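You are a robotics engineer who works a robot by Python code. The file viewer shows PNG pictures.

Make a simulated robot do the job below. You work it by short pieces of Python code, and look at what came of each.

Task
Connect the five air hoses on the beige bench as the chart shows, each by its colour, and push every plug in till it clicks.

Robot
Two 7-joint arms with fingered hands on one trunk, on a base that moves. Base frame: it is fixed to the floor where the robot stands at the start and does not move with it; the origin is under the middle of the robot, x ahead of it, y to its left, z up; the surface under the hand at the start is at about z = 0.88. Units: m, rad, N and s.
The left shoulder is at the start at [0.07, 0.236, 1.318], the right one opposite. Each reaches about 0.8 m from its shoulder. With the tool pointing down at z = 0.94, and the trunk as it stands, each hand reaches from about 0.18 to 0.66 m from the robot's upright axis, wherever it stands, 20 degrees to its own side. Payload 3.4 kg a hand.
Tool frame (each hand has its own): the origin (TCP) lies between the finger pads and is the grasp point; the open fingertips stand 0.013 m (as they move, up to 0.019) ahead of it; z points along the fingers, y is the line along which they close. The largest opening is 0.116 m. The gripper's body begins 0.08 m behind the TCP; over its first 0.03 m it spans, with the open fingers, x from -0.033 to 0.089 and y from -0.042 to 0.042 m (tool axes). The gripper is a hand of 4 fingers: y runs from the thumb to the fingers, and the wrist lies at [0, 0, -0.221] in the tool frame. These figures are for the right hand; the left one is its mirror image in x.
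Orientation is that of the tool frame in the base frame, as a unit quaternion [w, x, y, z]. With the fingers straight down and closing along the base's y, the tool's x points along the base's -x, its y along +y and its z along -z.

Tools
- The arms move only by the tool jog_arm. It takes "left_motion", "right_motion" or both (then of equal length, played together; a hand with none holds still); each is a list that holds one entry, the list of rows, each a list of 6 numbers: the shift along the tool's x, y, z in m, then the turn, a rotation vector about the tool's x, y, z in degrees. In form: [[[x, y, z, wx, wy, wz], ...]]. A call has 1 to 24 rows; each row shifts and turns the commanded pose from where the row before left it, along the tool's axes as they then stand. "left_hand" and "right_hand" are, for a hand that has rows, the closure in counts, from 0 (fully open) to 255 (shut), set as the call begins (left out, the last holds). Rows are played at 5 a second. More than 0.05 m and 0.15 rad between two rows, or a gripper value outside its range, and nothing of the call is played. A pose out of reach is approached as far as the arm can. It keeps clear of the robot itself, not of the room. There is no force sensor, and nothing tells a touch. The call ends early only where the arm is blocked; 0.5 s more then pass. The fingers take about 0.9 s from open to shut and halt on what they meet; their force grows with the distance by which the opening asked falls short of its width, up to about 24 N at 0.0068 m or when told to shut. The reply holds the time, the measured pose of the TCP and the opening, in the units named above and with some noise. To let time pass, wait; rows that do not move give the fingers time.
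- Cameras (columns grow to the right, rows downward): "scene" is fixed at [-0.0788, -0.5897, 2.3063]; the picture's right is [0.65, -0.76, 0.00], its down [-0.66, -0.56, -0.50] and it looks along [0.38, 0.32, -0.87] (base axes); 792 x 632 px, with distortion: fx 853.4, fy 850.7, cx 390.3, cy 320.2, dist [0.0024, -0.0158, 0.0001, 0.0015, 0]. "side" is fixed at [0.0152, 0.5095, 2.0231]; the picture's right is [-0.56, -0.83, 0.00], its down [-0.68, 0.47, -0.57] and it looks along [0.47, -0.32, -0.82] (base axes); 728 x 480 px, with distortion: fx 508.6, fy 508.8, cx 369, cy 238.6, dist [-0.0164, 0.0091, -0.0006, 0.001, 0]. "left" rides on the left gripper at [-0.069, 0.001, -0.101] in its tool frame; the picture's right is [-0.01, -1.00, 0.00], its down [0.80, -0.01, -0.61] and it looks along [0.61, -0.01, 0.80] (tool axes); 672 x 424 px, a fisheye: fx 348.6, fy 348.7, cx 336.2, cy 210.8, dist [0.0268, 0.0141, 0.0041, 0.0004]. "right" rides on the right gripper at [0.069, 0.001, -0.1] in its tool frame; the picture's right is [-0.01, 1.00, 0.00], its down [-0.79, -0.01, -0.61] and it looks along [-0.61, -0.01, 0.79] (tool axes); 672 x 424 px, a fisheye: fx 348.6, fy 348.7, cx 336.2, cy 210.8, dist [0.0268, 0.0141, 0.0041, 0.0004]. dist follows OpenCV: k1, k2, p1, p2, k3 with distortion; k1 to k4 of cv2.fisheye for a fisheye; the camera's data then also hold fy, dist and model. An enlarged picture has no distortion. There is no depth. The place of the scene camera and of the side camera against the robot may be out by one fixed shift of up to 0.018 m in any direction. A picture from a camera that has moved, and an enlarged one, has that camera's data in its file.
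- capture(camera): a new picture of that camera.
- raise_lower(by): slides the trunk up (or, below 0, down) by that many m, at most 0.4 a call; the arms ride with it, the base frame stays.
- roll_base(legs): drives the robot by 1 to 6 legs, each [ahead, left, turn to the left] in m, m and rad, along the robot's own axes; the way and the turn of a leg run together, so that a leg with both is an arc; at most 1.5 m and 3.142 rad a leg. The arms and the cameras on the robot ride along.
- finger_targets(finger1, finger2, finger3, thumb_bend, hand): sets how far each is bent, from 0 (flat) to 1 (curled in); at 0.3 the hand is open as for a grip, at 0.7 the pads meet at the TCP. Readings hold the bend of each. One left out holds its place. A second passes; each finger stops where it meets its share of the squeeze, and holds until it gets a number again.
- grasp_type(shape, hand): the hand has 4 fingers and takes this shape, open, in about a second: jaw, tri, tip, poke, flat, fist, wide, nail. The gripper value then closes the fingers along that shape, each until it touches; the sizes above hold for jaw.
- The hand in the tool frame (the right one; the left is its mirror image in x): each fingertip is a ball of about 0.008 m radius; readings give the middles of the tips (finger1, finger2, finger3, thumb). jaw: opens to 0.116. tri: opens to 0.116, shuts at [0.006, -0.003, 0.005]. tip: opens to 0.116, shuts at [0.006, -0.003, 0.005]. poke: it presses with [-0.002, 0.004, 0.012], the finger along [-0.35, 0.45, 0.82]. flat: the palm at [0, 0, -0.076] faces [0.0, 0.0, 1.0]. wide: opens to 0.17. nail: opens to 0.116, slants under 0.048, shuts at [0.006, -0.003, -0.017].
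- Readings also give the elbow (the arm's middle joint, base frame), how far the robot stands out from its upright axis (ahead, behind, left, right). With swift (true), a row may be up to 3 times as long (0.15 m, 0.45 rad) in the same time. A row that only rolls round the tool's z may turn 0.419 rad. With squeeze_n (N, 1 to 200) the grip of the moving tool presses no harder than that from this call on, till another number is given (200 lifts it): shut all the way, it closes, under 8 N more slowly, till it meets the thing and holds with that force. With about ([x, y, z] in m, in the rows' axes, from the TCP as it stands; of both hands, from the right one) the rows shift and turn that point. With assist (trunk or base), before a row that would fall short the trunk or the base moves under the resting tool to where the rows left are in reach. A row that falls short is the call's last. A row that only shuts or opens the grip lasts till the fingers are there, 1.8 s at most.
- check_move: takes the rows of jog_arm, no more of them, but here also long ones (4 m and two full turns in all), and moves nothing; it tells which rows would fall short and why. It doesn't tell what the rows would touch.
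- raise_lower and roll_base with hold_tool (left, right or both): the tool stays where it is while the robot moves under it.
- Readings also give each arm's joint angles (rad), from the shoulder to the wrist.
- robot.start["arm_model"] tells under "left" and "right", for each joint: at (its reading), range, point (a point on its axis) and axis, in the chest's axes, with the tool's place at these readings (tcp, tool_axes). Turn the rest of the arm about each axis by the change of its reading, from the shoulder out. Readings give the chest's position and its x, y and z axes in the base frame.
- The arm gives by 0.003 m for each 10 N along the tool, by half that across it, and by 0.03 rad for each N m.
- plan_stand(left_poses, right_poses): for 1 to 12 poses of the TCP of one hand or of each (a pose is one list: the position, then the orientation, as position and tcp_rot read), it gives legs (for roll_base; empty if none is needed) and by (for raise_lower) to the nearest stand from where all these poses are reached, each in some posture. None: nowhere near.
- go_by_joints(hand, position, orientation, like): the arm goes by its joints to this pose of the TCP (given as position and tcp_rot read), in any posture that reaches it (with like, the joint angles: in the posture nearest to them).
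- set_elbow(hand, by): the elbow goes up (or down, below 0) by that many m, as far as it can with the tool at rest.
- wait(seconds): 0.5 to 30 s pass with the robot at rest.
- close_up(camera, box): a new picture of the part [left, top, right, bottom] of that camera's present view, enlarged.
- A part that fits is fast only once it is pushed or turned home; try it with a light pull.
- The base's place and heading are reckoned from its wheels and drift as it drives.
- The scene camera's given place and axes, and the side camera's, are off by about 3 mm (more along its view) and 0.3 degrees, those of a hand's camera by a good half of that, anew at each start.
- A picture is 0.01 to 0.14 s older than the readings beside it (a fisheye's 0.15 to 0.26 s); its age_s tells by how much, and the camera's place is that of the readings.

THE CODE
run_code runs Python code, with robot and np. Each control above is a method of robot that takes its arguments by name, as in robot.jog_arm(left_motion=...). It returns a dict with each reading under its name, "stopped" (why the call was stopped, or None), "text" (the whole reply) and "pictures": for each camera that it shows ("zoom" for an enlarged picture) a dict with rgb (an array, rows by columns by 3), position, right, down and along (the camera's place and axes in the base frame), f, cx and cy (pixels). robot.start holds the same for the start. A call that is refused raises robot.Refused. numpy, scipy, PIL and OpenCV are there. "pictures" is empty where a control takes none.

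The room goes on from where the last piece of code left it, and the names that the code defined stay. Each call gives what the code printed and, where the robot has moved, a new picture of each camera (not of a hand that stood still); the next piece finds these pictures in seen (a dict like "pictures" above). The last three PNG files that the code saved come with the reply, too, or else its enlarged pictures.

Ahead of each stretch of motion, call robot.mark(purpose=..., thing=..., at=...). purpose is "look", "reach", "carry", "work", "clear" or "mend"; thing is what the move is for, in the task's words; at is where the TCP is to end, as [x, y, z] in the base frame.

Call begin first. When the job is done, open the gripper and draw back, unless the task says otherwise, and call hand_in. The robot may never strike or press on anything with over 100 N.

Request:
begin()

```text
The code runs in /workdir/runs/start0.
clock: 0.0
left_position: [0.504, 0.2645, 1.2839]
left_tcp_rot: [-0.001, 0.0, 1.0, 0.0]
left_finger_gap: 0.1161
left_shape: jaw
left_bend: [0.3, 0.3, 0.3, 0.3]
left_fingertips: [[-0.0191, 0.0665, 0.0057], [0.0193, 0.0651, 0.0039], [0.0184, -0.0666, 0.0053], [-0.0191, -0.0664, 0.0045]]
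left_joint angles: [1.808, 0.808, -1.312, 1.45, -1.449, 2.012, -0.878]
left_elbow: [0.2705, 0.416, 1.3748]
right_position: [0.4914, -0.1591, 1.2181]
right_tcp_rot: [0.0, 0.0, 1.0, 0.0]
right_finger_gap: 0.1159
right_shape: jaw
right_bend: [0.3, 0.3, 0.3, 0.3]
right_fingertips: [[0.0181, 0.0659, 0.0053], [-0.0189, 0.0659, 0.0047], [-0.0195, -0.0659, 0.0053], [0.019, -0.0657, 0.0049]]
right_joint angles: [1.492, 0.606, -1.086, 1.606, -1.628, 2.011, 2.541]
right_elbow: [0.3109, -0.3737, 1.3115]
trunk travel left (down, up): [-0.825, 0.115]
robot x, y, heading: [-0.0021, 0.0024, 0.002]
stands out: [0.6, 0.263, 0.486, 0.446]
chest position: [0.0043, 0.0008, 1.3164]
chest axes: [[1.0, 0.0, -0.0032], [0.0, 1.0, -0.0003], [0.0032, 0.0003, 1.0]]
at 0 s; pictures: scene, right, left, side
```

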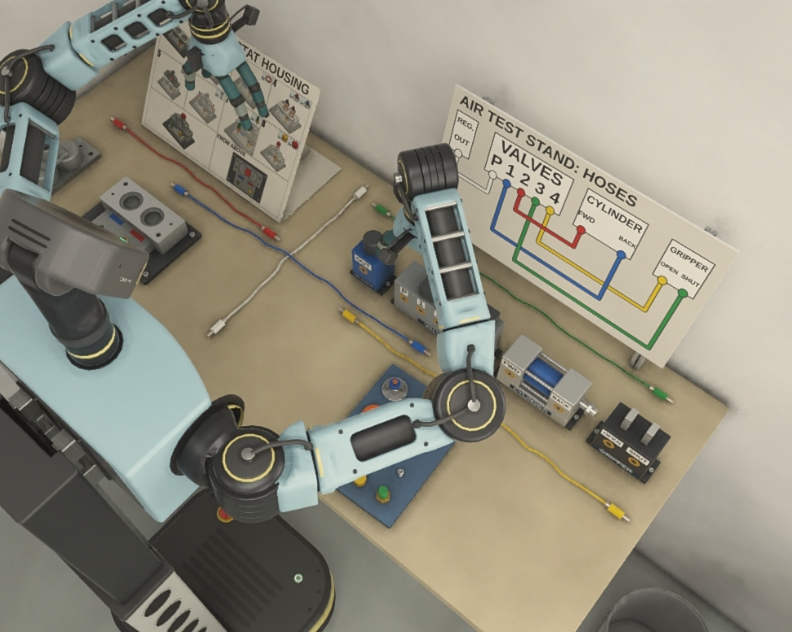

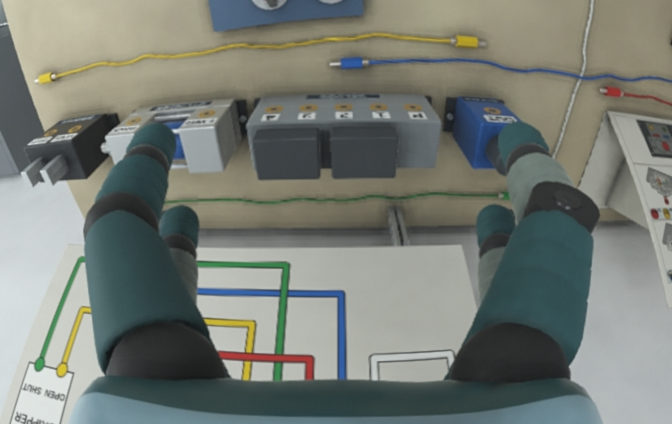

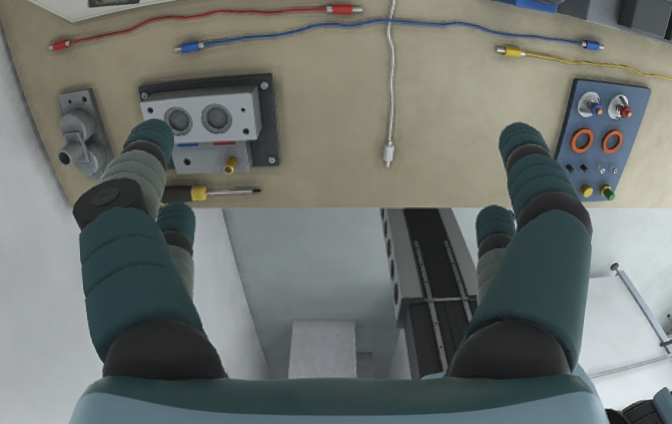

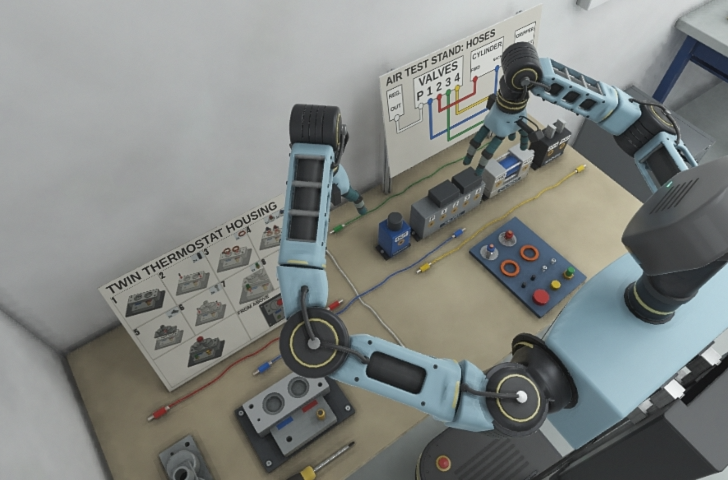

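```python
import pickle
from PIL import Image
print(robot.start.keys())
for k,v in robot.start['pictures'].items():
    print(k,{a:b for a,b in v.items() if a!='rgb'})
print(robot.start['arm_model'])
r=robot.close_up(camera='scene',box=[430,70,750,380]); Image.fromarray(r['pictures']['zoom']['rgb']).save('a.png')
print({a:b for a,b in r['pictures']['zoom'].items() if a!='rgb'}, r['pictures']['zoom']['rgb'].shape)
r=robot.close_up(camera='side',box=[360,100,600,290]); Image.fromarray(r['pictures']['zoom']['rgb']).save('b.png')
r=robot.close_up(camera='scene',box=[480,320,700,530]); Image.fromarray(r['pictures']['zoom']['rgb']).save('c.png')
```

```text
dict_keys(['stopped', 'text', 'clock', 'left_position', 'left_tcp_rot', 'left_finger_gap', 'left_shape', 'left_bend', 'left_fingertips', 'left_joint angles', 'left_elbow', 'right_position', 'right_tcp_rot', 'right_finger_gap', 'right_shape', 'right_bend', 'right_fingertips', 'right_joint angles', 'right_elbow', 'trunk travel left (down, up)', 'robot x, y, heading', 'stands out', 'chest position', 'chest axes', 'pictures', 'arm_model'])
scene {'position': array([-0.0788, -0.5897,  2.3063]), 'right': array([ 0.6465, -0.7629,  0.    ]), 'down': array([-0.6622, -0.5612, -0.4965]), 'along': array([ 0.3788,  0.321 , -0.868 ]), 'f': 853.4, 'cx': 390.3, 'cy': 320.2, 'fy': 850.7, 'dist': array([ 0.0024, -0.0158,  0.0001,  0.0015,  0.    ]), 'model': 'radial', 'age_s': 0.121}
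right {'position': array([ 0.4237, -0.1603,  1.3176]), 'right': array([ 9.6e-03,  1.0e+00, -5.0e-04]), 'down': array([ 0.7947, -0.0074,  0.6069]), 'along': array([ 0.6069, -0.0062, -0.7948]), 'f': 348.6, 'cx': 336.2, 'cy': 210.8, 'fy': 348.7, 'dist': array([0.0268, 0.0141, 0.0041, 0.0004]), 'model': 'fisheye', 'age_s': 0.226}
left {'position': array([0.5735, 0.2631, 1.3854]), 'right': array([ 9.4e-03, -1.0e+00, -8.0e-04]), 'down': array([-0.7948, -0.0079,  0.6069]), 'along': array([-0.6068, -0.005 , -0.7948]), 'f': 348.6, 'cx': 336.2, 'cy': 210.8, 'fy': 348.7, 'dist': array([0.0268, 0.0141, 0.0041, 0.0004]), 'model': 'fisheye', 'age_s': 0.215}
side {'position': array([0.0152, 0.5095, 2.0231]), 'right': array([-0.5648, -0.8252,  0.    ]), 'down': array([-0.6799,  0.4653, -0.5667]), 'along': array([ 0.4677, -0.3201, -0.8239]), 'f': 508.6, 'cx': 369.0, 'cy': 238.6, 'fy': 508.8, 'dist': array([-0.0164,  0.0091, -0.0006,  0.001 ,  0.    ]), 'model': 'radial', 'age_s': 0.11}
{'left': {'at': [1.80781, 0.80826, -1.31301, 1.45107, -1.4481, 2.01184, -0.87842], 'range': [[-1.15192, 2.96706], [-0.40143, 2.56563], [-2.56563, 2.56563], [0.03491, 2.51327], [-2.86234, 2.86234], [-2.00713, 2.00713], [-3.00197, 3.00197]], 'point': [[0.0658, 0.1687, 0.0004], [0.0658, 0.2356, 0.0004], [0.1208, 0.295, 0.0139], [0.267, 0.4142, 0.0572], [0.3514, 0.3811, 0.1023], [0.4947, 0.262, 0.1911], [0.495, 0.262, 0.1361]], 'axis': [[0.0, -1.0, -0.0003], [-0.2379, -0.0003, 0.9713], [-0.6709, -0.7231, -0.1645], [0.4091, -0.1758, -0.8954], [-0.6942, 0.577, -0.4304], [0.6379, 0.7701, 0.0035], [-0.0052, -0.0002, 1.0]], 'slides': [False, False, False, False, False, False, False], 'tcp': [0.4958, 0.262, -0.0303], 'tool_axes': [[-1.0, -0.0005, -0.0052], [-0.0005, 1.0, 0.0002], [0.0052, 0.0002, -1.0]]}, 'right': {'at':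 [1.49191, 0.60493, -1.08525, 1.60553, -1.62822, 2.01149, 2.54207], 'range': [[-1.15192, 2.96706], [-0.40143, 2.56563], [-2.56563, 2.56563], [0.03491, 2.51327], [-2.86234, 2.86234], [-2.00713, 2.00713], [-3.00197, 3.00197]], 'point': [[0.0658, -0.1696, 0.0002], [0.0658, -0.2365, 0.0002], [0.1331, -0.2832, -0.0049], [0.3055, -0.3712, -0.0046], [0.3789, -0.3143, 0.0358], [0.4838, -0.1602, 0.1244], [0.4841, -0.1602, 0.0694]], 'axis': [[0.0, -1.0, -0.0003], [-0.0756, 0.0003, -0.9971], [0.8202, -0.5687, -0.0624], [-0.1978, -0.3841, 0.9018], [0.5081, 0.7466, 0.4294], [-0.8255, 0.5643, -0.0043], [0.0054, 0.0002, -1.0]], 'slides': [False, False, False, False, False, False, False], 'tcp': [0.4849, -0.1602, -0.097], 'tool_axes': [[-1.0, 0.0001, -0.0054], [0.0001, 1.0, 0.0002], [0.0054, 0.0002, -1.0]]}}
{'position': array([-0.0788, -0.5897,  2.3063]), 'right': array([ 0.6465, -0.7629,  0.    ]), 'down': array([-0.6622, -0.5612, -0.4965]), 'along': array([ 0.3788,  0.321 , -0.868 ]), 'f': 1735.3, 'cx': -9.4, 'cy': 510.3, 'age_s': 0.121} (632, 792, 3)
at 0 s; pictures: a.png, b.png, c.png
```

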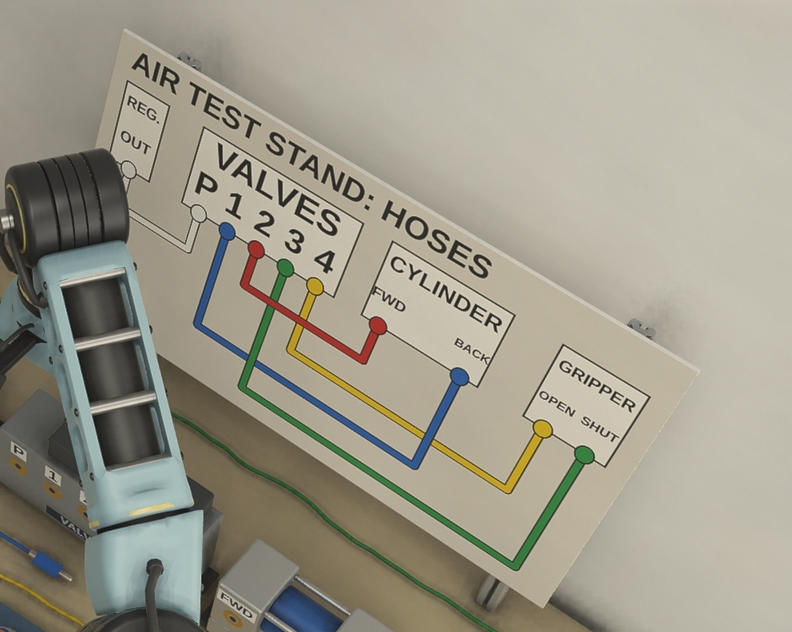

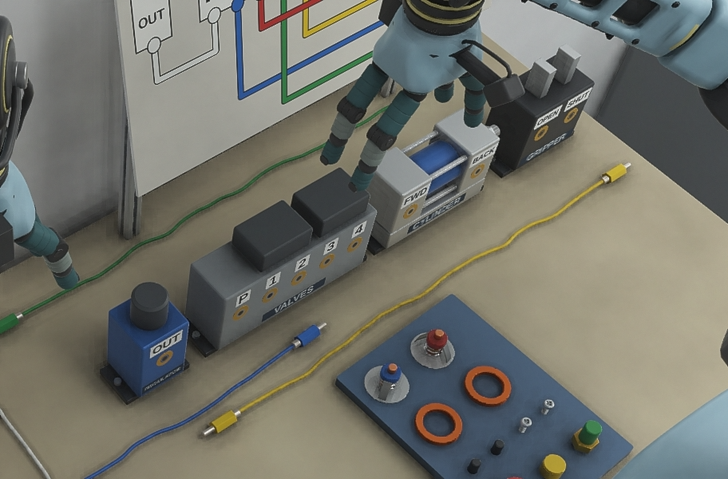

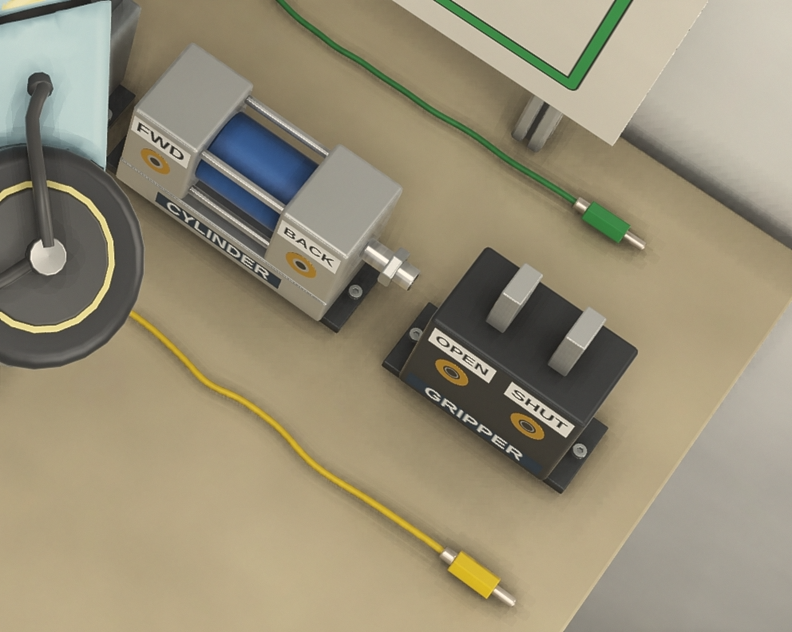

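```python
src = r'''
import numpy as np, cv2
from PIL import Image, ImageDraw
from scipy.spatial.transform import Rotation as Rot
def camR(c):
    R=np.array([c['right'],c['down'],c['along']],float).T
    u,s,vt=np.linalg.svd(R); return u@vt
def camK(c):
    return np.array([[c['f'],0,c['cx']],[0,c.get('fy',c['f']),c['cy']],[0,0,1.]])
def ray(c,uv):
    p=np.array([[uv]],float)
    if 'dist' in c and c.get('model')=='fisheye':
        n=cv2.fisheye.undistortPoints(p,camK(c),np.array(c['dist'],float))[0,0]
    elif 'dist' in c:
        n=cv2.undistortPoints(p,camK(c),np.array(c['dist'],float))[0,0]
    else:
        n=np.array([(uv[0]-c['cx'])/c['f'],(uv[1]-c['cy'])/c['f']])
    d=camR(c)@np.array([n[0],n[1],1.]); return np.array(c['position'],float),d/np.linalg.norm(d)
def proj(c,P):
    P=np.atleast_2d(np.array(P,float)); q=(P-c['position'])@camR(c)
    if 'dist' in c and c.get('model')=='fisheye':
        uv=cv2.fisheye.projectPoints(q[None],np.zeros(3),np.zeros(3),camK(c),np.array(c['dist'],float))[0][0]
    elif 'dist' in c:
        uv=cv2.projectPoints(q,np.zeros(3),np.zeros(3),camK(c),np.array(c['dist'],float))[0][:,0]
    else:
        uv=q[:,:2]/q[:,2:]*c['f']+[c['cx'],c['cy']]
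    return uv if len(uv)>1 else uv[0]
def onplane(c,uv,val,ax=2):
    o,d=ray(c,uv); return o+d*(val-o[ax])/d[ax]
def tri(*obs):
    A=np.zeros((3,3));b=np.zeros(3);rs=[]
    for c,uv in obs:
        o,d=ray(c,uv);M=np.eye(3)-np.outer(d,d);A+=M;b+=M@o;rs.append((o,M))
    P=np.linalg.solve(A,b)
    return P,[round(float(np.linalg.norm(M@(P-o))),4) for o,M in rs]
def q2R(q): return Rot.from_quat([q[1],q[2],q[3],q[0]]).as_matrix()
def R2q(R):
    q=Rot.from_matrix(R).as_quat(); return [q[3],q[0],q[1],q[2]]
'''
open('/workdir/h.py','w').write(src); exec(src)
np.set_printoptions(precision=4,suppress=True,linewidth=150)
Z={}
def zoom(cam,box,name,save=True):
    r=robot.close_up(camera=cam,box=[int(b) for b in box]); c=r['pictures']['zoom']; Z[name]=c
    if save: Image.fromarray(c['rgb']).save(name+'.png')
    return c
S0=robot.start['pictures']
zoom('side',[375,170,496,270],'sd1'); zoom('side',[470,120,591,200],'sd2'); zoom('scene',[330,220,462,360],'sc1')
```

```text
at 0 s; pictures: sd1.png, sd2.png, sc1.png
```

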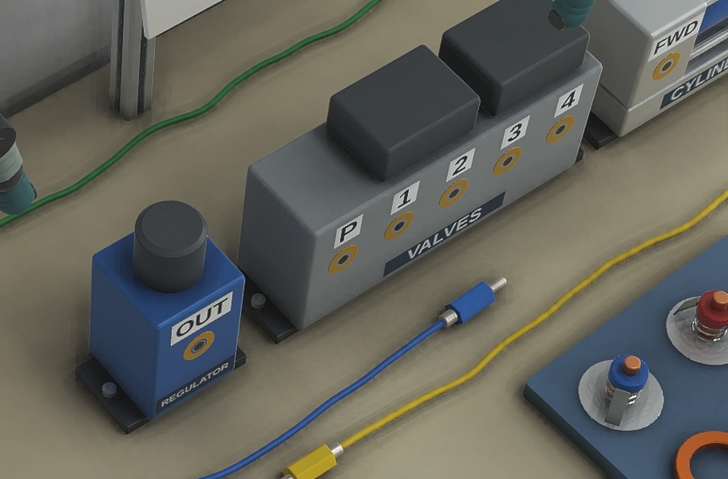

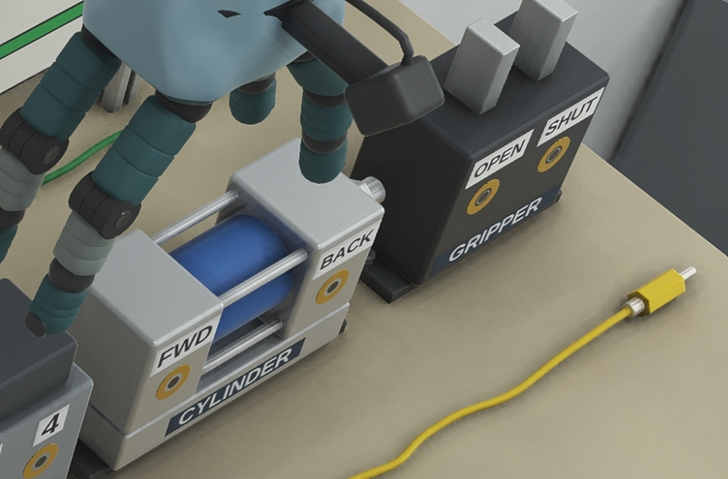

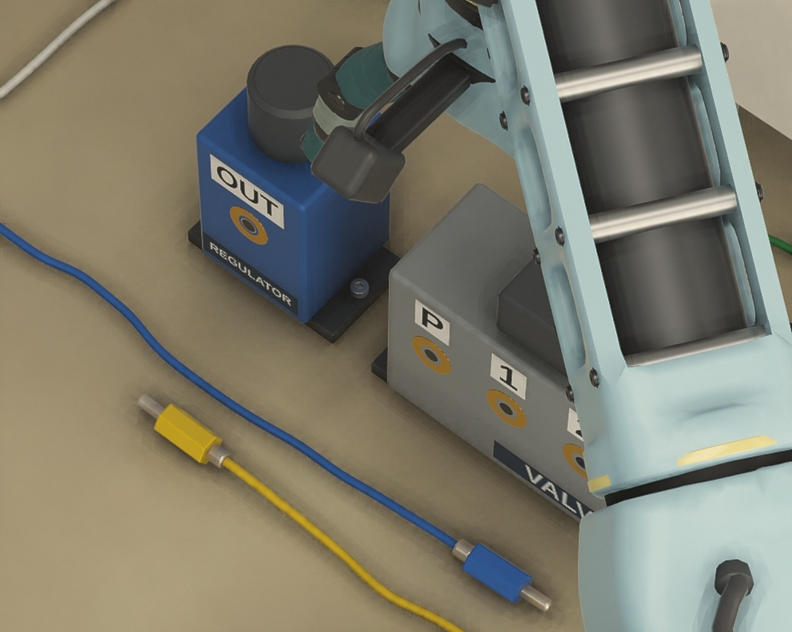

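```python
zoom('right',[235,20,530,200],'r1'); zoom('right',[10,40,260,200],'r2'); zoom('left',[310,0,640,180],'l1')
```

```text
at 0 s; pictures: r1.png, r2.png, l1.png
```

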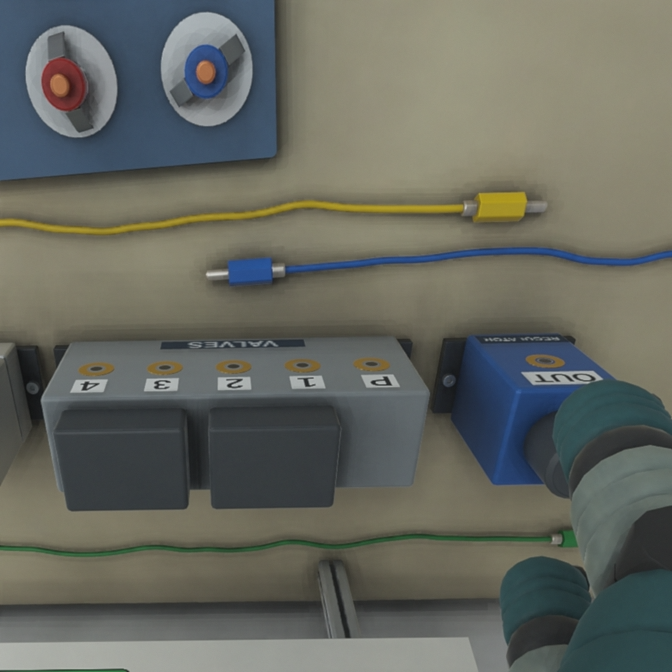

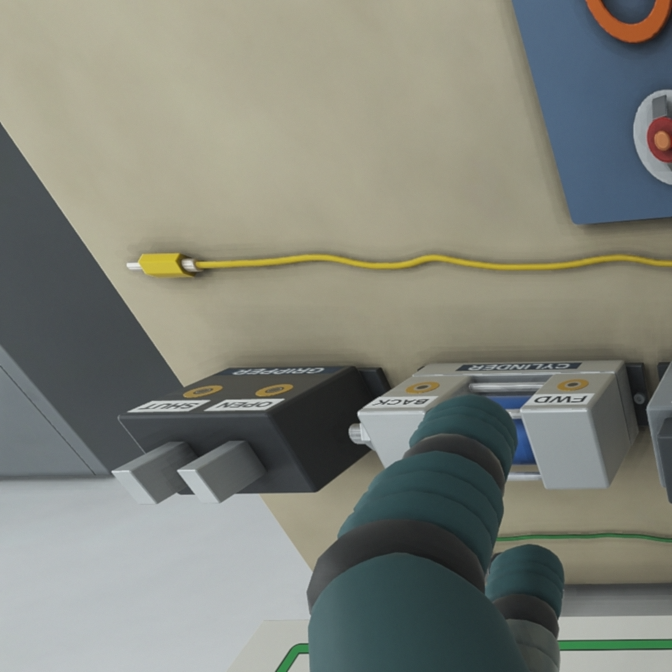

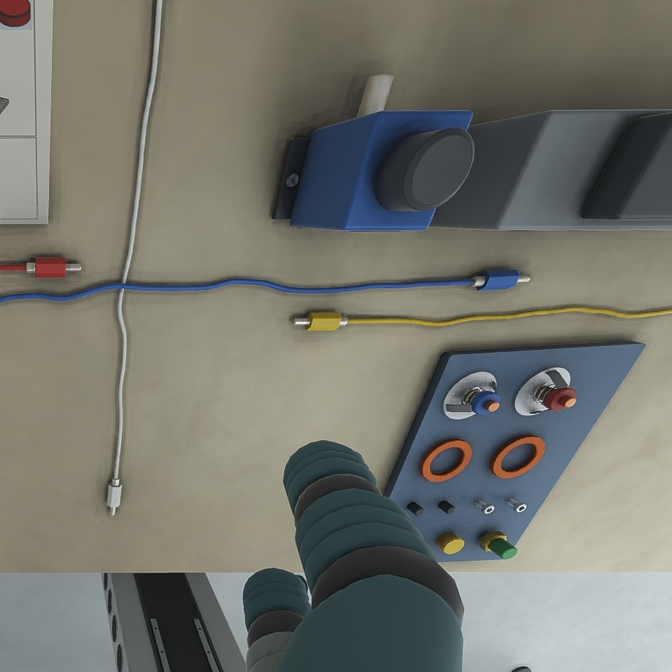

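```python
zoom('scene',[480,320,700,530],'sc2',False)
obs={'OUT':{'sd1':(198,346),'sc1':(248,225),'r1':(545,361)},
'P':{'sd1':(342,260),'sc1':(431,355),'r1':(371,365)},
'1':{'sd1':(398,226),'sc1':(506,408),'r1':(302,366)},
'2':{'sd1':(453,193),'r1':(233,367)},
'3':{'sd1':(507,161),'r1':(164,368)},
'4':{'sd1':(560,129),'r1':(96,369)},
'FWD':{'sd2':(173,382),'r2':(573,385),'sc2':(154,161)},
'BACK':{'sd2':(332,287),'r2':(423,388),'sc2':(300,265)},
'OPEN':{'sd2':(483,196),'r2':(274,390),'sc2':(451,372)},
'SHUT':{'sd2':(554,155),'r2':(202,392),'sc2':(527,426)},
'bluetipR':{'sd1':(505,281),'sc1':(549,606),'r1':(207,274),'l1':(529,279)},
'yeltipL':{'sc1':(141,400),'r1':(546,206),'l1':(293,321)},
'yeltipR':{'sd2':(694,270),'sc2':(514,603),'r2':(127,266)},
}
for k,o in obs.items():
    print(k,*tri(*[(Z[n],uv) for n,uv in o.items()]))
print(tri((Z['r1'],(207,274)),(Z['l1'],(529,279))),tri((Z['r1'],(546,206)),(Z['l1'],(293,321))))
zoom('scene',[90,100,300,260],'sc3'); zoom('scene',[190,170,410,350],'sc4'); zoom('left',[30,0,400,190],'l2')
```

```text
OUT [0.5684 0.0278 0.94  ] [0.0052, 0.0007, 0.0054]
P [ 0.5702 -0.0723  0.9385] [0.0055, 0.0006, 0.0053]
1 [ 0.5706 -0.1125  0.9387] [0.0058, 0.0005, 0.0055]
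2 [ 0.5704 -0.152   0.9403] [0.0058, 0.0058]
3 [ 0.5706 -0.1921  0.9404] [0.0059, 0.0059]
4 [ 0.5701 -0.2311  0.9426] [0.0061, 0.0061]
FWD [ 0.5722 -0.3158  0.9386] [0.0066, 0.0057, 0.001]
BACK [ 0.5735 -0.4202  0.938 ] [0.007, 0.0056, 0.0014]
OPEN [ 0.5742 -0.5233  0.9387] [0.0077, 0.0061, 0.0017]
SHUT [ 0.5747 -0.5736  0.9385] [0.0074, 0.0058, 0.0018]
bluetipR [ 0.5307 -0.168   0.8896] [0.0063, 0.0021, 0.005, 0.0016]
yeltipL [0.4938 0.0274 0.8873] [0.0027, 0.0024, 0.0008]
yeltipR [ 0.5048 -0.6231  0.8877] [0.0077, 0.0023, 0.006]
(array([ 0.5276, -0.1689,  0.8875]), [0.0015, 0.0015]) (array([0.4925, 0.0277, 0.8854]), [0.0009, 0.0009])
at 0 s; pictures: sc3.png, sc4.png, l2.png
```

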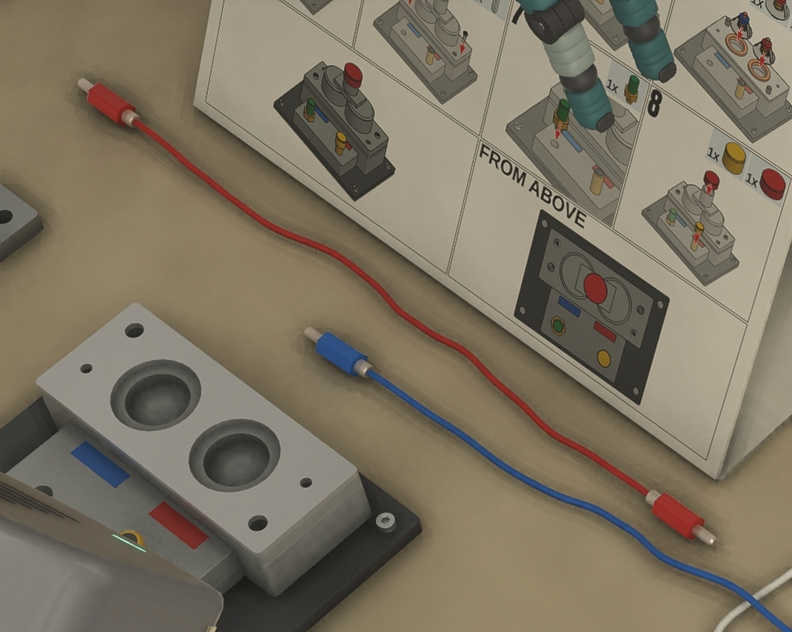

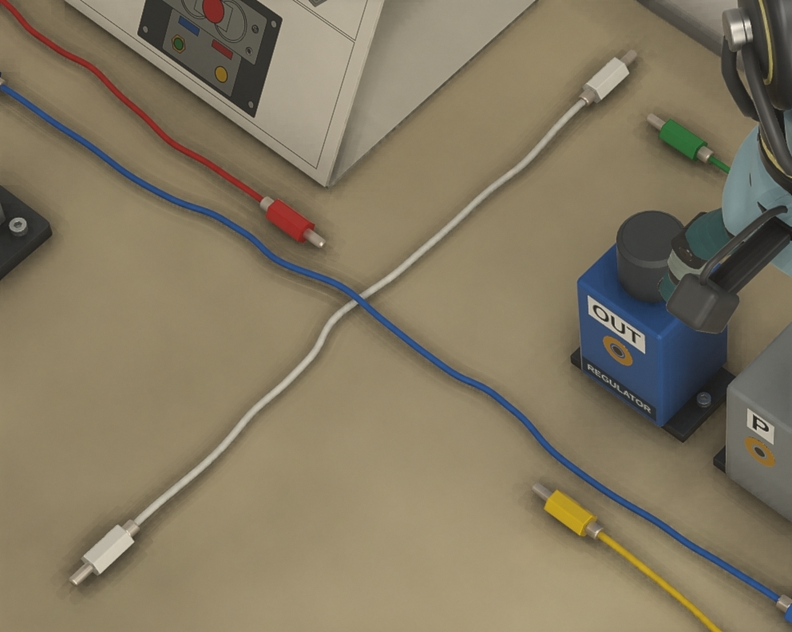

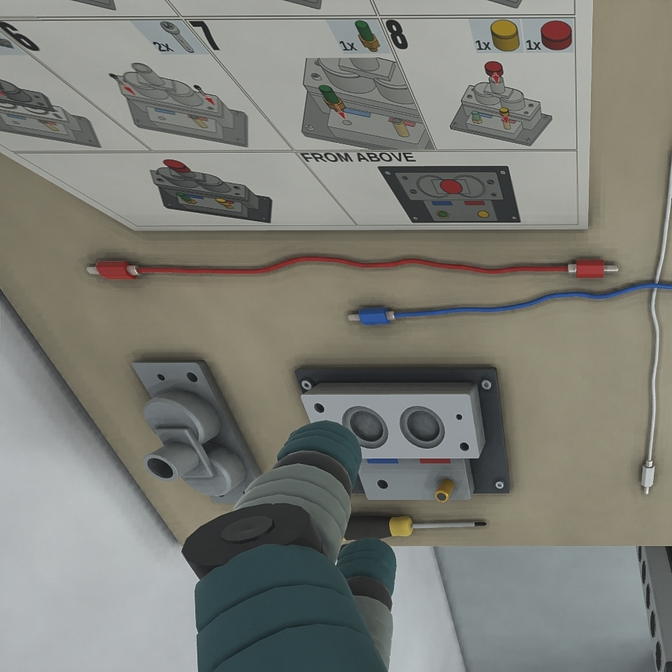

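```python
zoom('scene',[600,340,700,420],'sc5',False); zoom('side',[130,280,360,440],'sd3');zoom('side',[300,190,450,370],'sd4'); zoom('right',[450,0,672,230],'r3')
```

```text
at 0 s; pictures: sd3.png, sd4.png, r3.png
```

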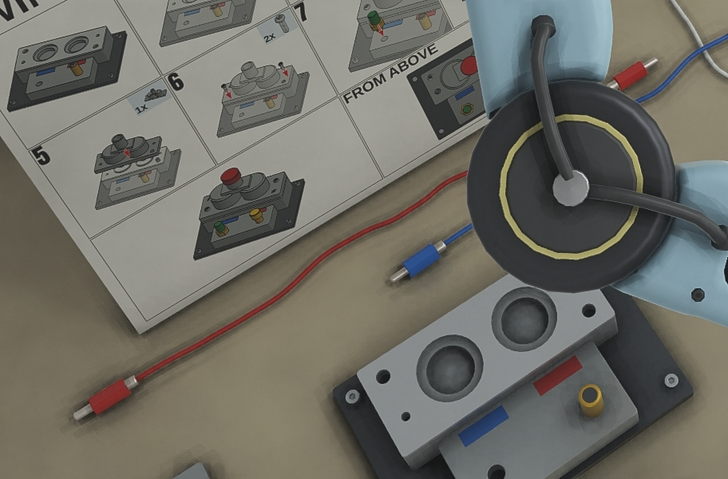

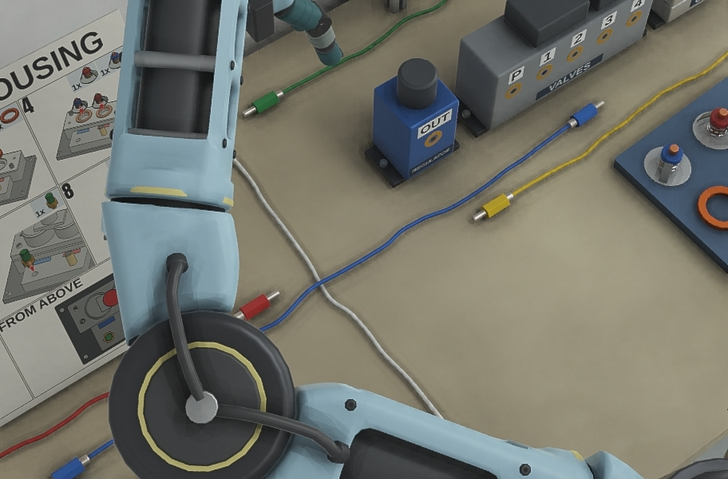

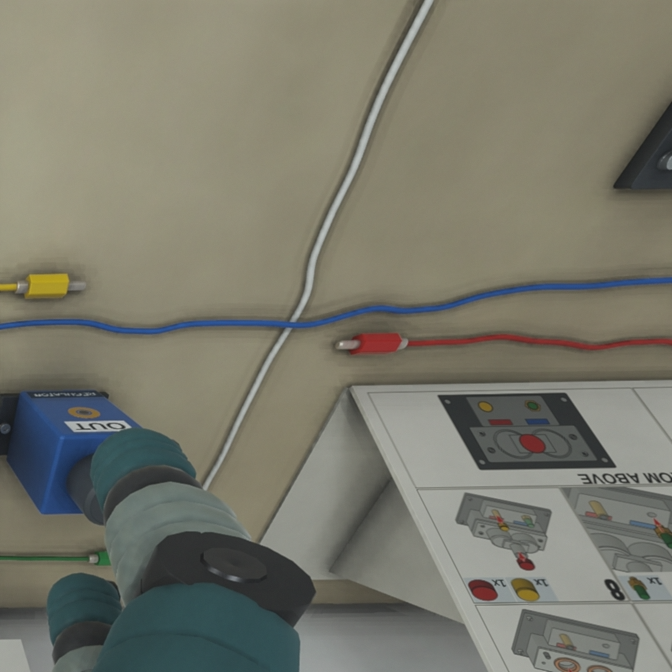

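```python
obs['OUT']['sd4']=(432,139); obs['OUT']['sc4']=(617,350); obs['OUT']['r3']=(84,413)
obs['yeltipL'].update({'sd4':(475,217),'r3':(84,286)})
obs.update({'redtipR':{'sc3':(714,541),'sc4':(324,246),'l2':(619,268),'sd3':(656,61),'sd4':(278,293),'r3':(338,345),'l1':(80,267)},
'redtipL':{'sc3':(81,82),'l2':(88,269),'sd3':(75,417)},
'bluetipL':{'sc3':(307,331),'l2':(349,317),'sd3':(391,280)},
'whitetipN':{'sc4':(73,582),'l2':(646,493),'l1':(112,514)},
'greentipL':{'sc4':(649,118),'sd4':(245,114)},
'screwA':{'sc3':(385,521),'l2':(486,384),'sd3':(589+0,310)},
})
del obs['screwA']
obs['bolt1']={'sc3':(385,521),'l2':(487,384)}
obs['bolt2']={'l2':(306,384),'sd3':(352,397)}
obs['bolt3']={'l2':(499,484),'sd3':(671,380)}
obs['boltreg']={'sc1':(359,288),'r1':(449,381),'sc4':(704,399)}
obs['boltreg2']={'sd1':(109,389),'l1':(292,180)}
obs['valvblue']={'sd1':(632,363),'r1':(205,71),'l1':(493,406)}
obs['valvred']={'sd1':(719,298),'r1':(59,85),'l1':(570,401)}
from scipy.optimize import least_squares
def camof(n): return {'sd':'side','sc':'scene'}.get(n[:2], 'right' if n[0]=='r' else 'left')
cams=['scene','side','right','left']
def adj(c,dp,dr):
    c=dict(c); R=Rot.from_rotvec(dr).as_matrix()@camR(c)
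    c['right'],c['down'],c['along']=R.T; c['position']=np.array(c['position'])+dp; return c
keys=list(obs)
P0=np.array([tri(*[(Z[n],uv) for n,uv in obs[k].items()])[0] for k in keys])
def unpack(x):
    sh=x[:3]; cp=x[3:27].reshape(4,6); return sh,cp,x[27:].reshape(-1,3)
def res(x):
    sh,cp,P=unpack(x); out=[]
    CC={}
    for k,p in zip(keys,P):
        for n,uv in obs[k].items():
            i=cams.index(camof(n))
            if n not in CC: CC[n]=adj(Z[n],cp[i,:3]+(sh if i<2 else 0),cp[i,3:])
            out+=list((proj(CC[n],p)-uv)/1.5)
    out+=list(sh/0.01)
    for i in range(4):
        s=1 if i<2 else .6
        out+=list(cp[i,:3]/(0.003*s))+list(cp[i,3:]/(np.radians(.3)*s))
    return np.array(out)
sol=least_squares(res,np.r_[np.zeros(27),P0.ravel()],x_scale=0.001)
sh,cp,P=unpack(sol.x); print(sh,'\n',cp[:,:3],'\n',np.degrees(cp[:,3:]),np.sqrt(np.mean(sol.fun**2)))
W=dict(zip(keys,P))
for k in keys: print(k,W[k])
FIX={'scene':(cp[0,:3]+sh,cp[0,3:]),'side':(cp[1,:3]+sh,cp[1,3:])}
def fixc(c,name): return adj(c,*FIX[name])
def ortho(c,z=0.887,x0=0.15,x1=0.85,y0=-0.75,y1=0.85,s=800):
    ys=np.arange(y1,y0,-1/s); xs=np.arange(x1,x0,-1/s)
    Y,X=np.meshgrid(ys,xs); Pp=np.c_[X.ravel(),Y.ravel(),np.full(X.size,z)]
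    uv=proj(c,Pp).astype(np.float32).reshape(*X.shape,2)
    im=cv2.remap(c['rgb'],uv[...,0],uv[...,1],cv2.INTER_CUBIC)
    im=Image.fromarray(im); d=ImageDraw.Draw(im)
    for y in np.arange(np.ceil(y0*10)/10,y1,0.1):
        d.line([((y1-y)*s,0),((y1-y)*s,8)],fill='red'); d.text(((y1-y)*s+2,8),'%.1f'%y,fill='red')
        for x in np.arange(np.ceil(x0*10)/10,x1,0.1):
            u,v=(y1-y)*s,(x1-x)*s; d.line([(u-3,v),(u+3,v)],fill='magenta'); d.line([(u,v-3),(u,v+3)],fill='magenta')
    for x in np.arange(np.ceil(x0*10)/10,x1,0.1): d.text((2,(x1-x)*s-5),'%.1f'%x,fill='red')
    return im
ortho(fixc(S0['scene'],'scene')).save('o1.png'); ortho(fixc(S0['side'],'side')).save('o2.png')
```

```text
[-0.006   0.0032  0.0025] 
 [[ 0.0007  0.0003 -0.0007]
 [-0.0012  0.      0.0009]
 [ 0.0006 -0.0002 -0.0001]
 [-0.0004  0.0001  0.    ]] 
 [[-0.1997 -0.0352  0.0675]
 [-0.0029  0.1468 -0.2211]
 [-0.0189 -0.0526  0.0351]
 [ 0.0553  0.028  -0.0725]] 0.31745135974638794
OUT [0.5642 0.0273 0.9386]
P [ 0.5655 -0.0731  0.9378]
1 [ 0.5658 -0.1132  0.9383]
2 [ 0.5662 -0.1535  0.9382]
3 [ 0.5665 -0.1938  0.938 ]
4 [ 0.5663 -0.2333  0.9394]
FWD [ 0.5673 -0.3166  0.9384]
BACK [ 0.5687 -0.4211  0.9375]
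OPEN [ 0.5696 -0.5246  0.9379]
SHUT [ 0.57   -0.5751  0.9375]
bluetipR [ 0.5277 -0.1693  0.8861]
yeltipL [0.4923 0.027  0.8859]
yeltipR [ 0.5003 -0.6257  0.8853]
redtipR [0.5337 0.2285 0.8852]
redtipL [0.5284 0.7398 0.8875]
bluetipL [0.4889 0.5012 0.8869]
whitetipN [0.2853 0.1765 0.8862]
greentipL [0.7249 0.1448 0.8865]
bolt1 [0.425  0.3668 0.895 ]
bolt2 [0.4235 0.5657 0.894 ]
bolt3 [0.3007 0.366  0.894 ]
boltreg [ 0.5987 -0.0054  0.8803]
boltreg2 [0.5933 0.0641 0.891 ]
valvblue [ 0.4282 -0.167   0.9245]
valvred [ 0.4331 -0.2369  0.9241]
at 0 s; pictures: o1.png, o2.png
```

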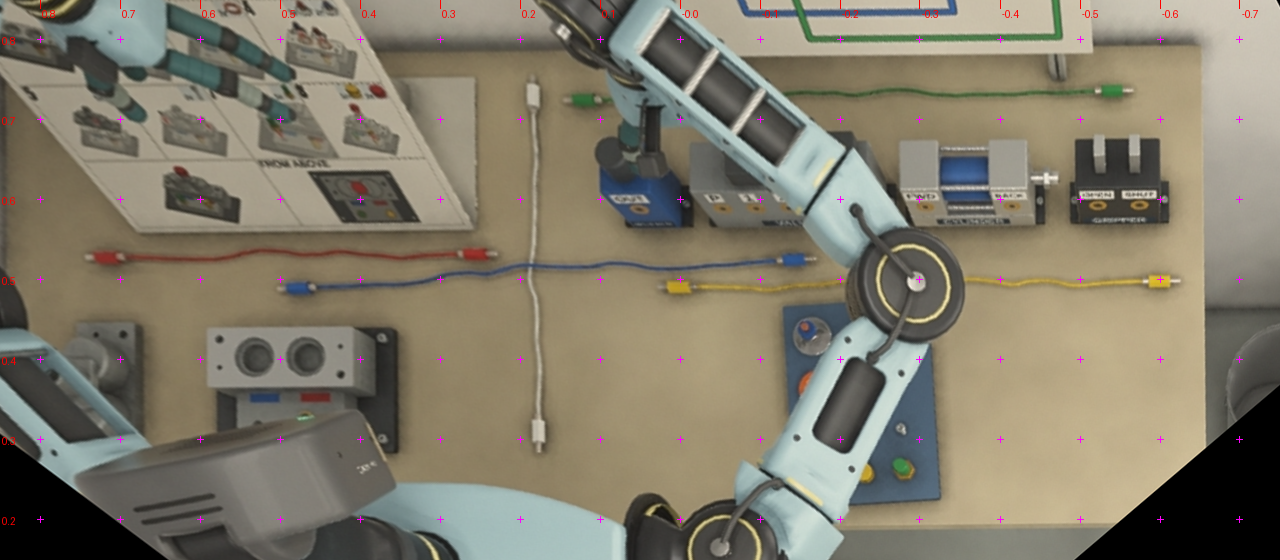

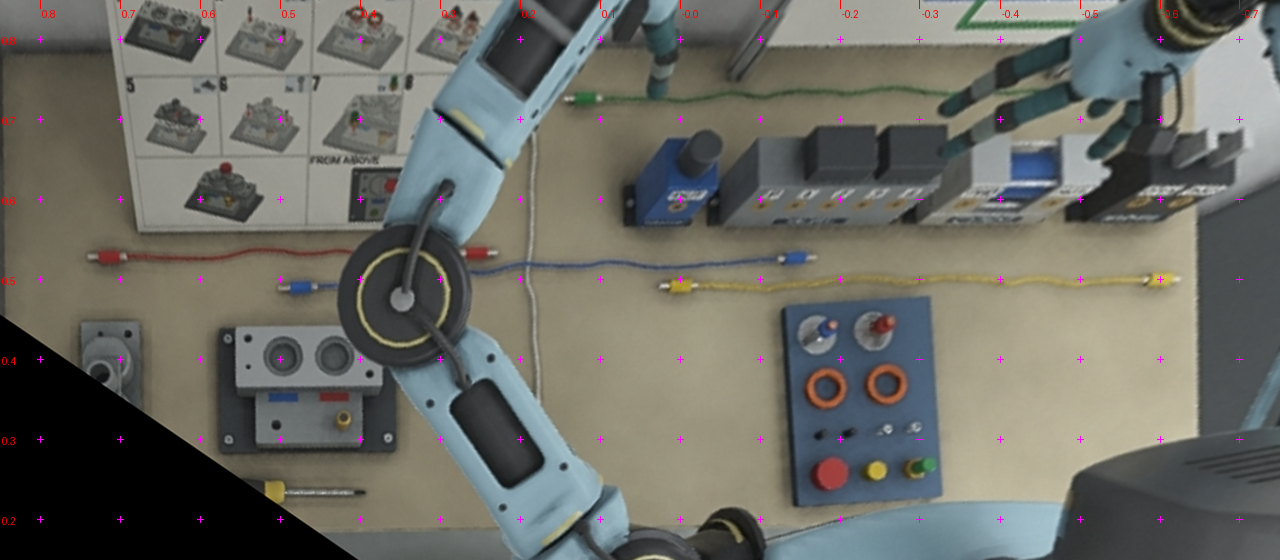

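```python
zoom('side',[350,0,620,200],'sd5'); zoom('scene',[420,70,760,430],'sc6'); zoom('left',[200,180,672,424],'l3')
```

```text
at 0 s; pictures: sd5.png, sc6.png, l3.png
```

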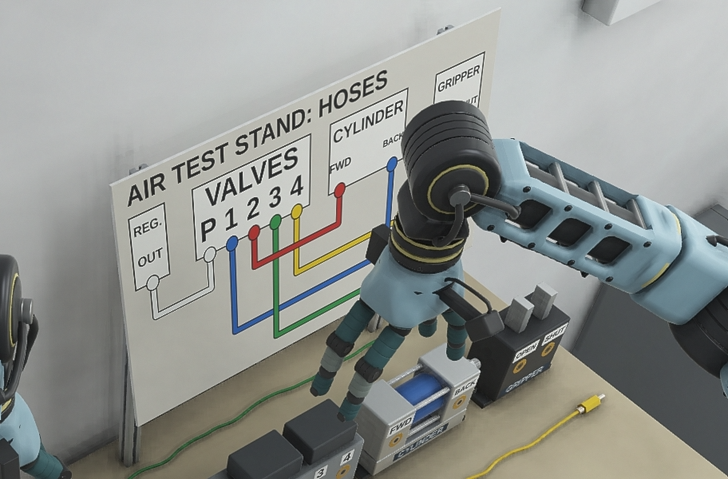

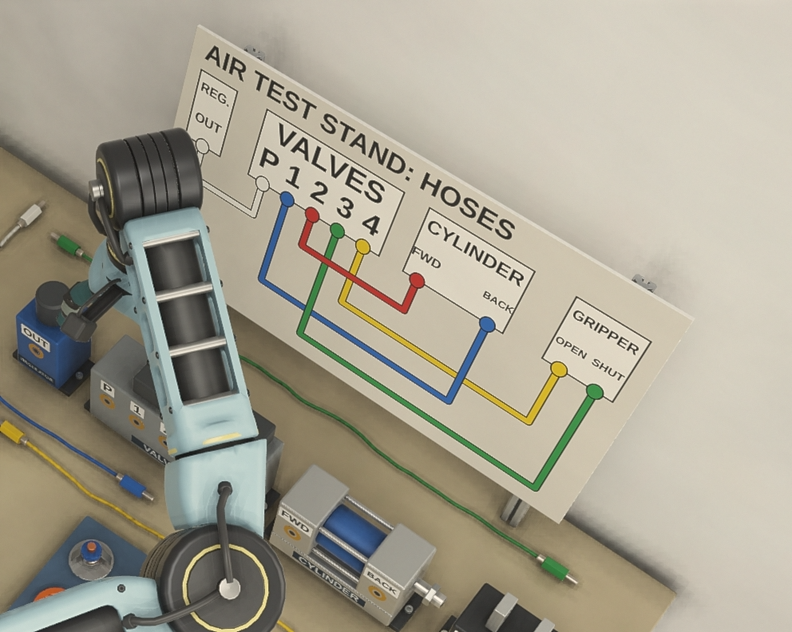

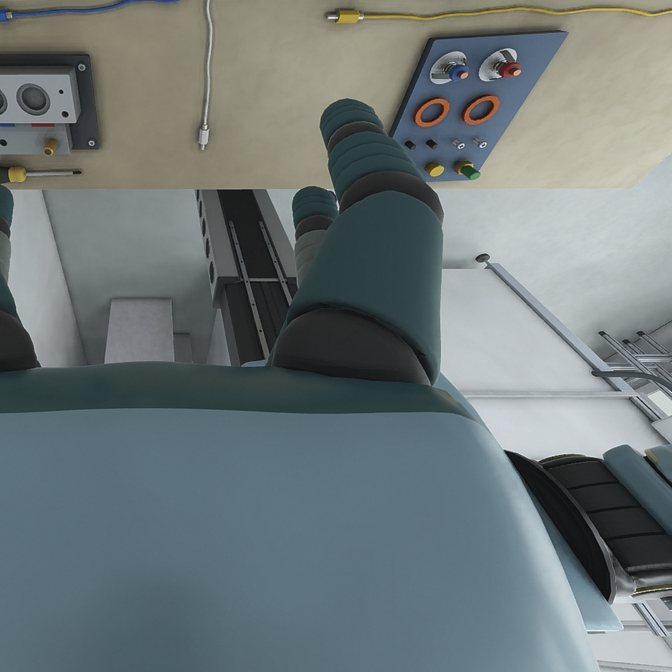

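```python
zoom('side',[0,180,340,480],'sd6'); zoom('scene',[100,0,380,240],'sc7'); zoom('right',[0,150,672,424],'r4')
```

```text
at 0 s; pictures: sd6.png, sc7.png, r4.png
```

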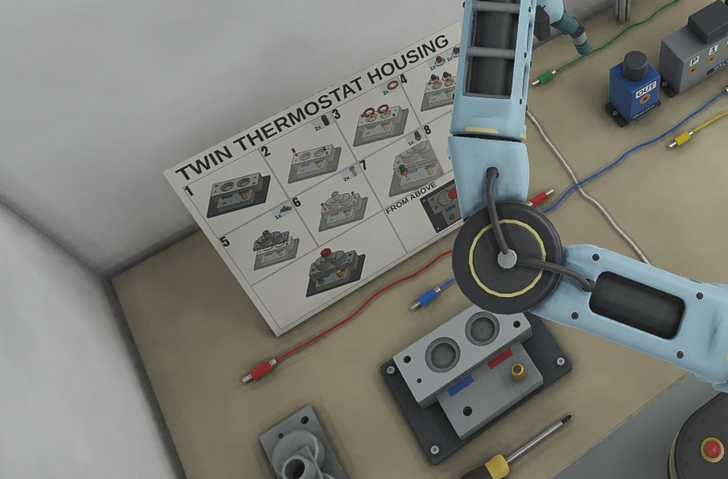

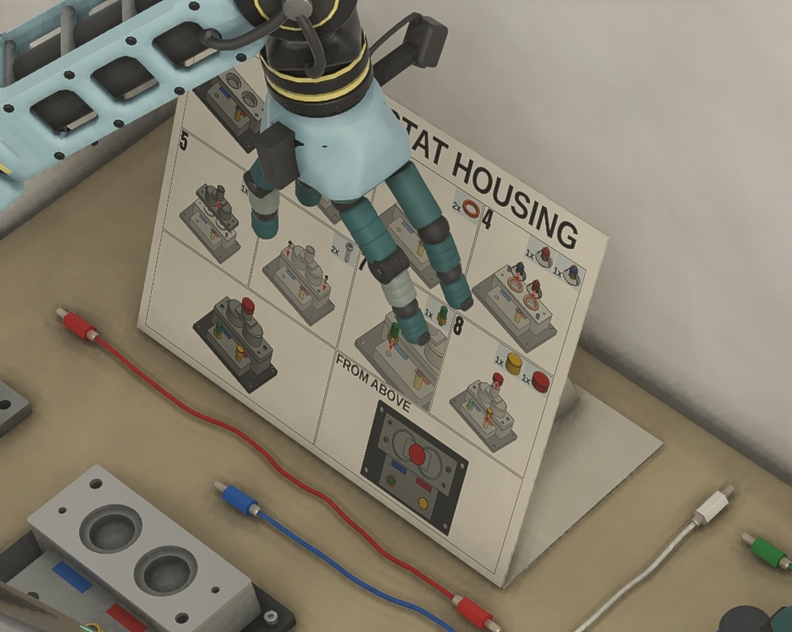

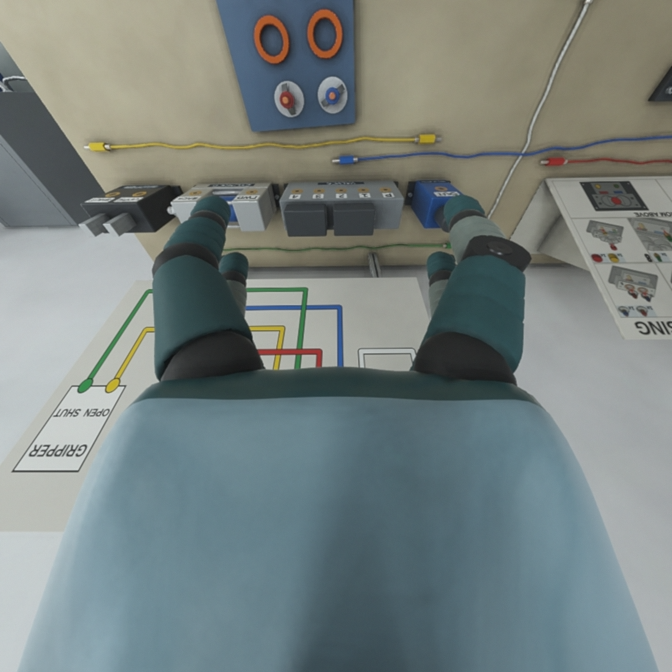

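```python
def F(n): 
    k=camof(n); return fixc(Z[n],k) if k in FIX else Z[n]
def T(**o): return tri(*[(F(n),uv) for n,uv in o.items()])
print('chart TL',T(sd5=(111,185),sc6=(198,27)))
print('chart TR',T(sd5=(501,9),sc6=(692,319)))
print('chart BL',T(sd5=(138,425),r1=(469,638),r4=(416,278)))
print('chart BR',T(sc6=(559,523),r2=(265,621)))
print('easel BL',T(sd6=(277,337),sc7=(137,327)))
print('easel BR',T(sc7=(503,587),r3=(351,387)))
print('easel TR',T(sc7=(608,238),r4=(625,339)))
print('easel TL',onplane(F('sd6'),(164,173),0.68,1))
print('easel foot',onplane(F('sc7'),(662,443),0.88))
print('corner',onplane(F('sd6'),(113,280),0.88),onplane(F('sd6'),(188,479),0.88))
print('valve top front L',T(sd1=(316,233),sc1=(392,271),r1=(428,391)))
print('valve top back L',T(sd1=(249,167),sc1=(479,185),r1=(412,486)))
print('solenoid top front L',T(sd1=(385,152),r1=(338,421)))
print('reg top front L',T(sd1=(158,322),sc1=(198,135)))
print('reg knob top',T(sd1=(171,228),sc1=(291,80),l1=(444,168)))
print('cyl top front L',T(sd2=(157,349),sc2=(135,107),r2=(587,408)))
print('grip top front R',T(sd2=(609,78),sc2=(583,421),r2=(119,418)))
print('grip top back R',T(sc2=(637,350),r2=(170,490)))
print('grip jaw top',T(sd2=(549,5),sc2=(584,327),r2=(137,483)))
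print('tray corners',[onplane(F('l1'),uv,0.884) for uv in [(442,353),(644,343)]])
for n,(nm,tip,col) in {'whiteF':('sc4',(633,53),(583,101)),'whiteN':('sc4',(73,582),(136,524)),'greenL':('sc4',(649,118),(712,159)),'greenR':('sc2',(644,246),(576,202)),
  'yelR':('sc2',(514,603),(443,552)),'yelL':('sc1',(141,400),(226,460)),'blueR':('sc1',(549,606),(455,545)),'blueL':('sc3',(307,331),(369,372)),'redR':('sc3',(714,541),(649,495)),'redL':('sc3',(81,82),(134,121))}.items():
    a=onplane(F(nm),tip,0.886);b=onplane(F(nm),col,0.886); d=a-b
    print(n,a,b,np.linalg.norm(d),np.degrees(np.arctan2(d[1],d[0])))
zoom('right',[322,48,378,78],'r5'); zoom('right',[445,27,495,57],'r6'); zoom('right',[325,92,365,122],'r7')
```

```text
chart TL (array([ 0.7436, -0.0234,  1.3167]), [0.0001, 0.0001])
chart TR (array([ 0.7476, -0.5224,  1.3167]), [0.0013, 0.0013])
chart BL (array([ 0.6835, -0.0225,  1.0446]), [0.0011, 0.0013, 0.0004])
chart BR (array([ 0.6903, -0.5237,  1.0408]), [0.0009, 0.0009])
easel BL (array([0.5604, 0.6781, 0.8849]), [0.0001, 0.0001])
easel BR (array([0.5638, 0.2534, 0.889 ]), [0.0005, 0.0005])
easel TR (array([0.7141, 0.2578, 1.1446]), [0.0008, 0.0008])
easel TL [0.7196 0.68   1.1304]
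easel foot [0.7574 0.2611 0.88  ]
corner [0.7819 0.8469 0.88  ] [0.4525 0.8451 0.88  ]
valve top front L (array([ 0.5653, -0.0504,  0.9793]), [0.0006, 0.0009, 0.0015])
valve top back L (array([ 0.6232, -0.0492,  0.9771]), [0.0002, 0.0007, 0.0008])
solenoid top front L (array([ 0.5717, -0.1007,  1.0041]), [0.0024, 0.0024])
reg top front L (array([0.5655, 0.0541, 0.9805]), [0.001, 0.001])
reg knob top (array([0.5942, 0.0268, 1.0133]), [0.0012, 0.0007, 0.0019])
cyl top front L (array([ 0.5675, -0.2951,  0.9772]), [0.0012, 0.002, 0.0008])
grip top front R (array([ 0.5718, -0.5972,  0.9767]), [0.0008, 0.0017, 0.0009])
grip top back R (array([ 0.625 , -0.598 ,  0.9794]), [0.0021, 0.0021])
grip jaw top (array([ 0.5994, -0.5688,  1.0155]), [0.0013, 0.0014, 0.0027])
tray corners [array([ 0.4668, -0.1269,  0.884 ]), array([ 0.4775, -0.3157,  0.884 ])]
whiteF [0.7558 0.1844 0.886 ] [0.7091 0.1832 0.886 ] 0.046677904279318526 1.396563689398653
whiteN [0.2853 0.1767 0.886 ] [0.3328 0.1768 0.886 ] 0.047486390644934526 -179.87859832321882
greenL [0.7251 0.145  0.886 ] [0.7264 0.097  0.886 ] 0.04803715986616352 91.57315943949237
greenR [ 0.7386 -0.5667  0.886 ] [ 0.7371 -0.5196  0.886 ] 0.04710832308458491 -88.17650835112063
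yelR [ 0.5003 -0.6257  0.886 ] [ 0.4992 -0.5789  0.886 ] 0.04680893035336328 -88.63532948324095
yelL [0.4919 0.0267 0.886 ] [ 0.4933 -0.0207  0.886 ] 0.04740682026122436 91.76589446855445
blueR [ 0.5282 -0.1694  0.886 ] [ 0.525  -0.1211  0.886 ] 0.048383526639882136 -86.19051718441773
blueL [0.4892 0.5019 0.886 ] [0.492  0.4542 0.886 ] 0.04776624915753898 93.28558446552839
redR [0.5341 0.2287 0.886 ] [0.5331 0.2767 0.886 ] 0.0480475510844871 -88.79939233522312
redL [0.5291 0.7413 0.886 ] [0.5293 0.6944 0.886 ] 0.04689348244802337 90.19216767581665
at 0 s; pictures: r5.png, r6.png, r7.png
```

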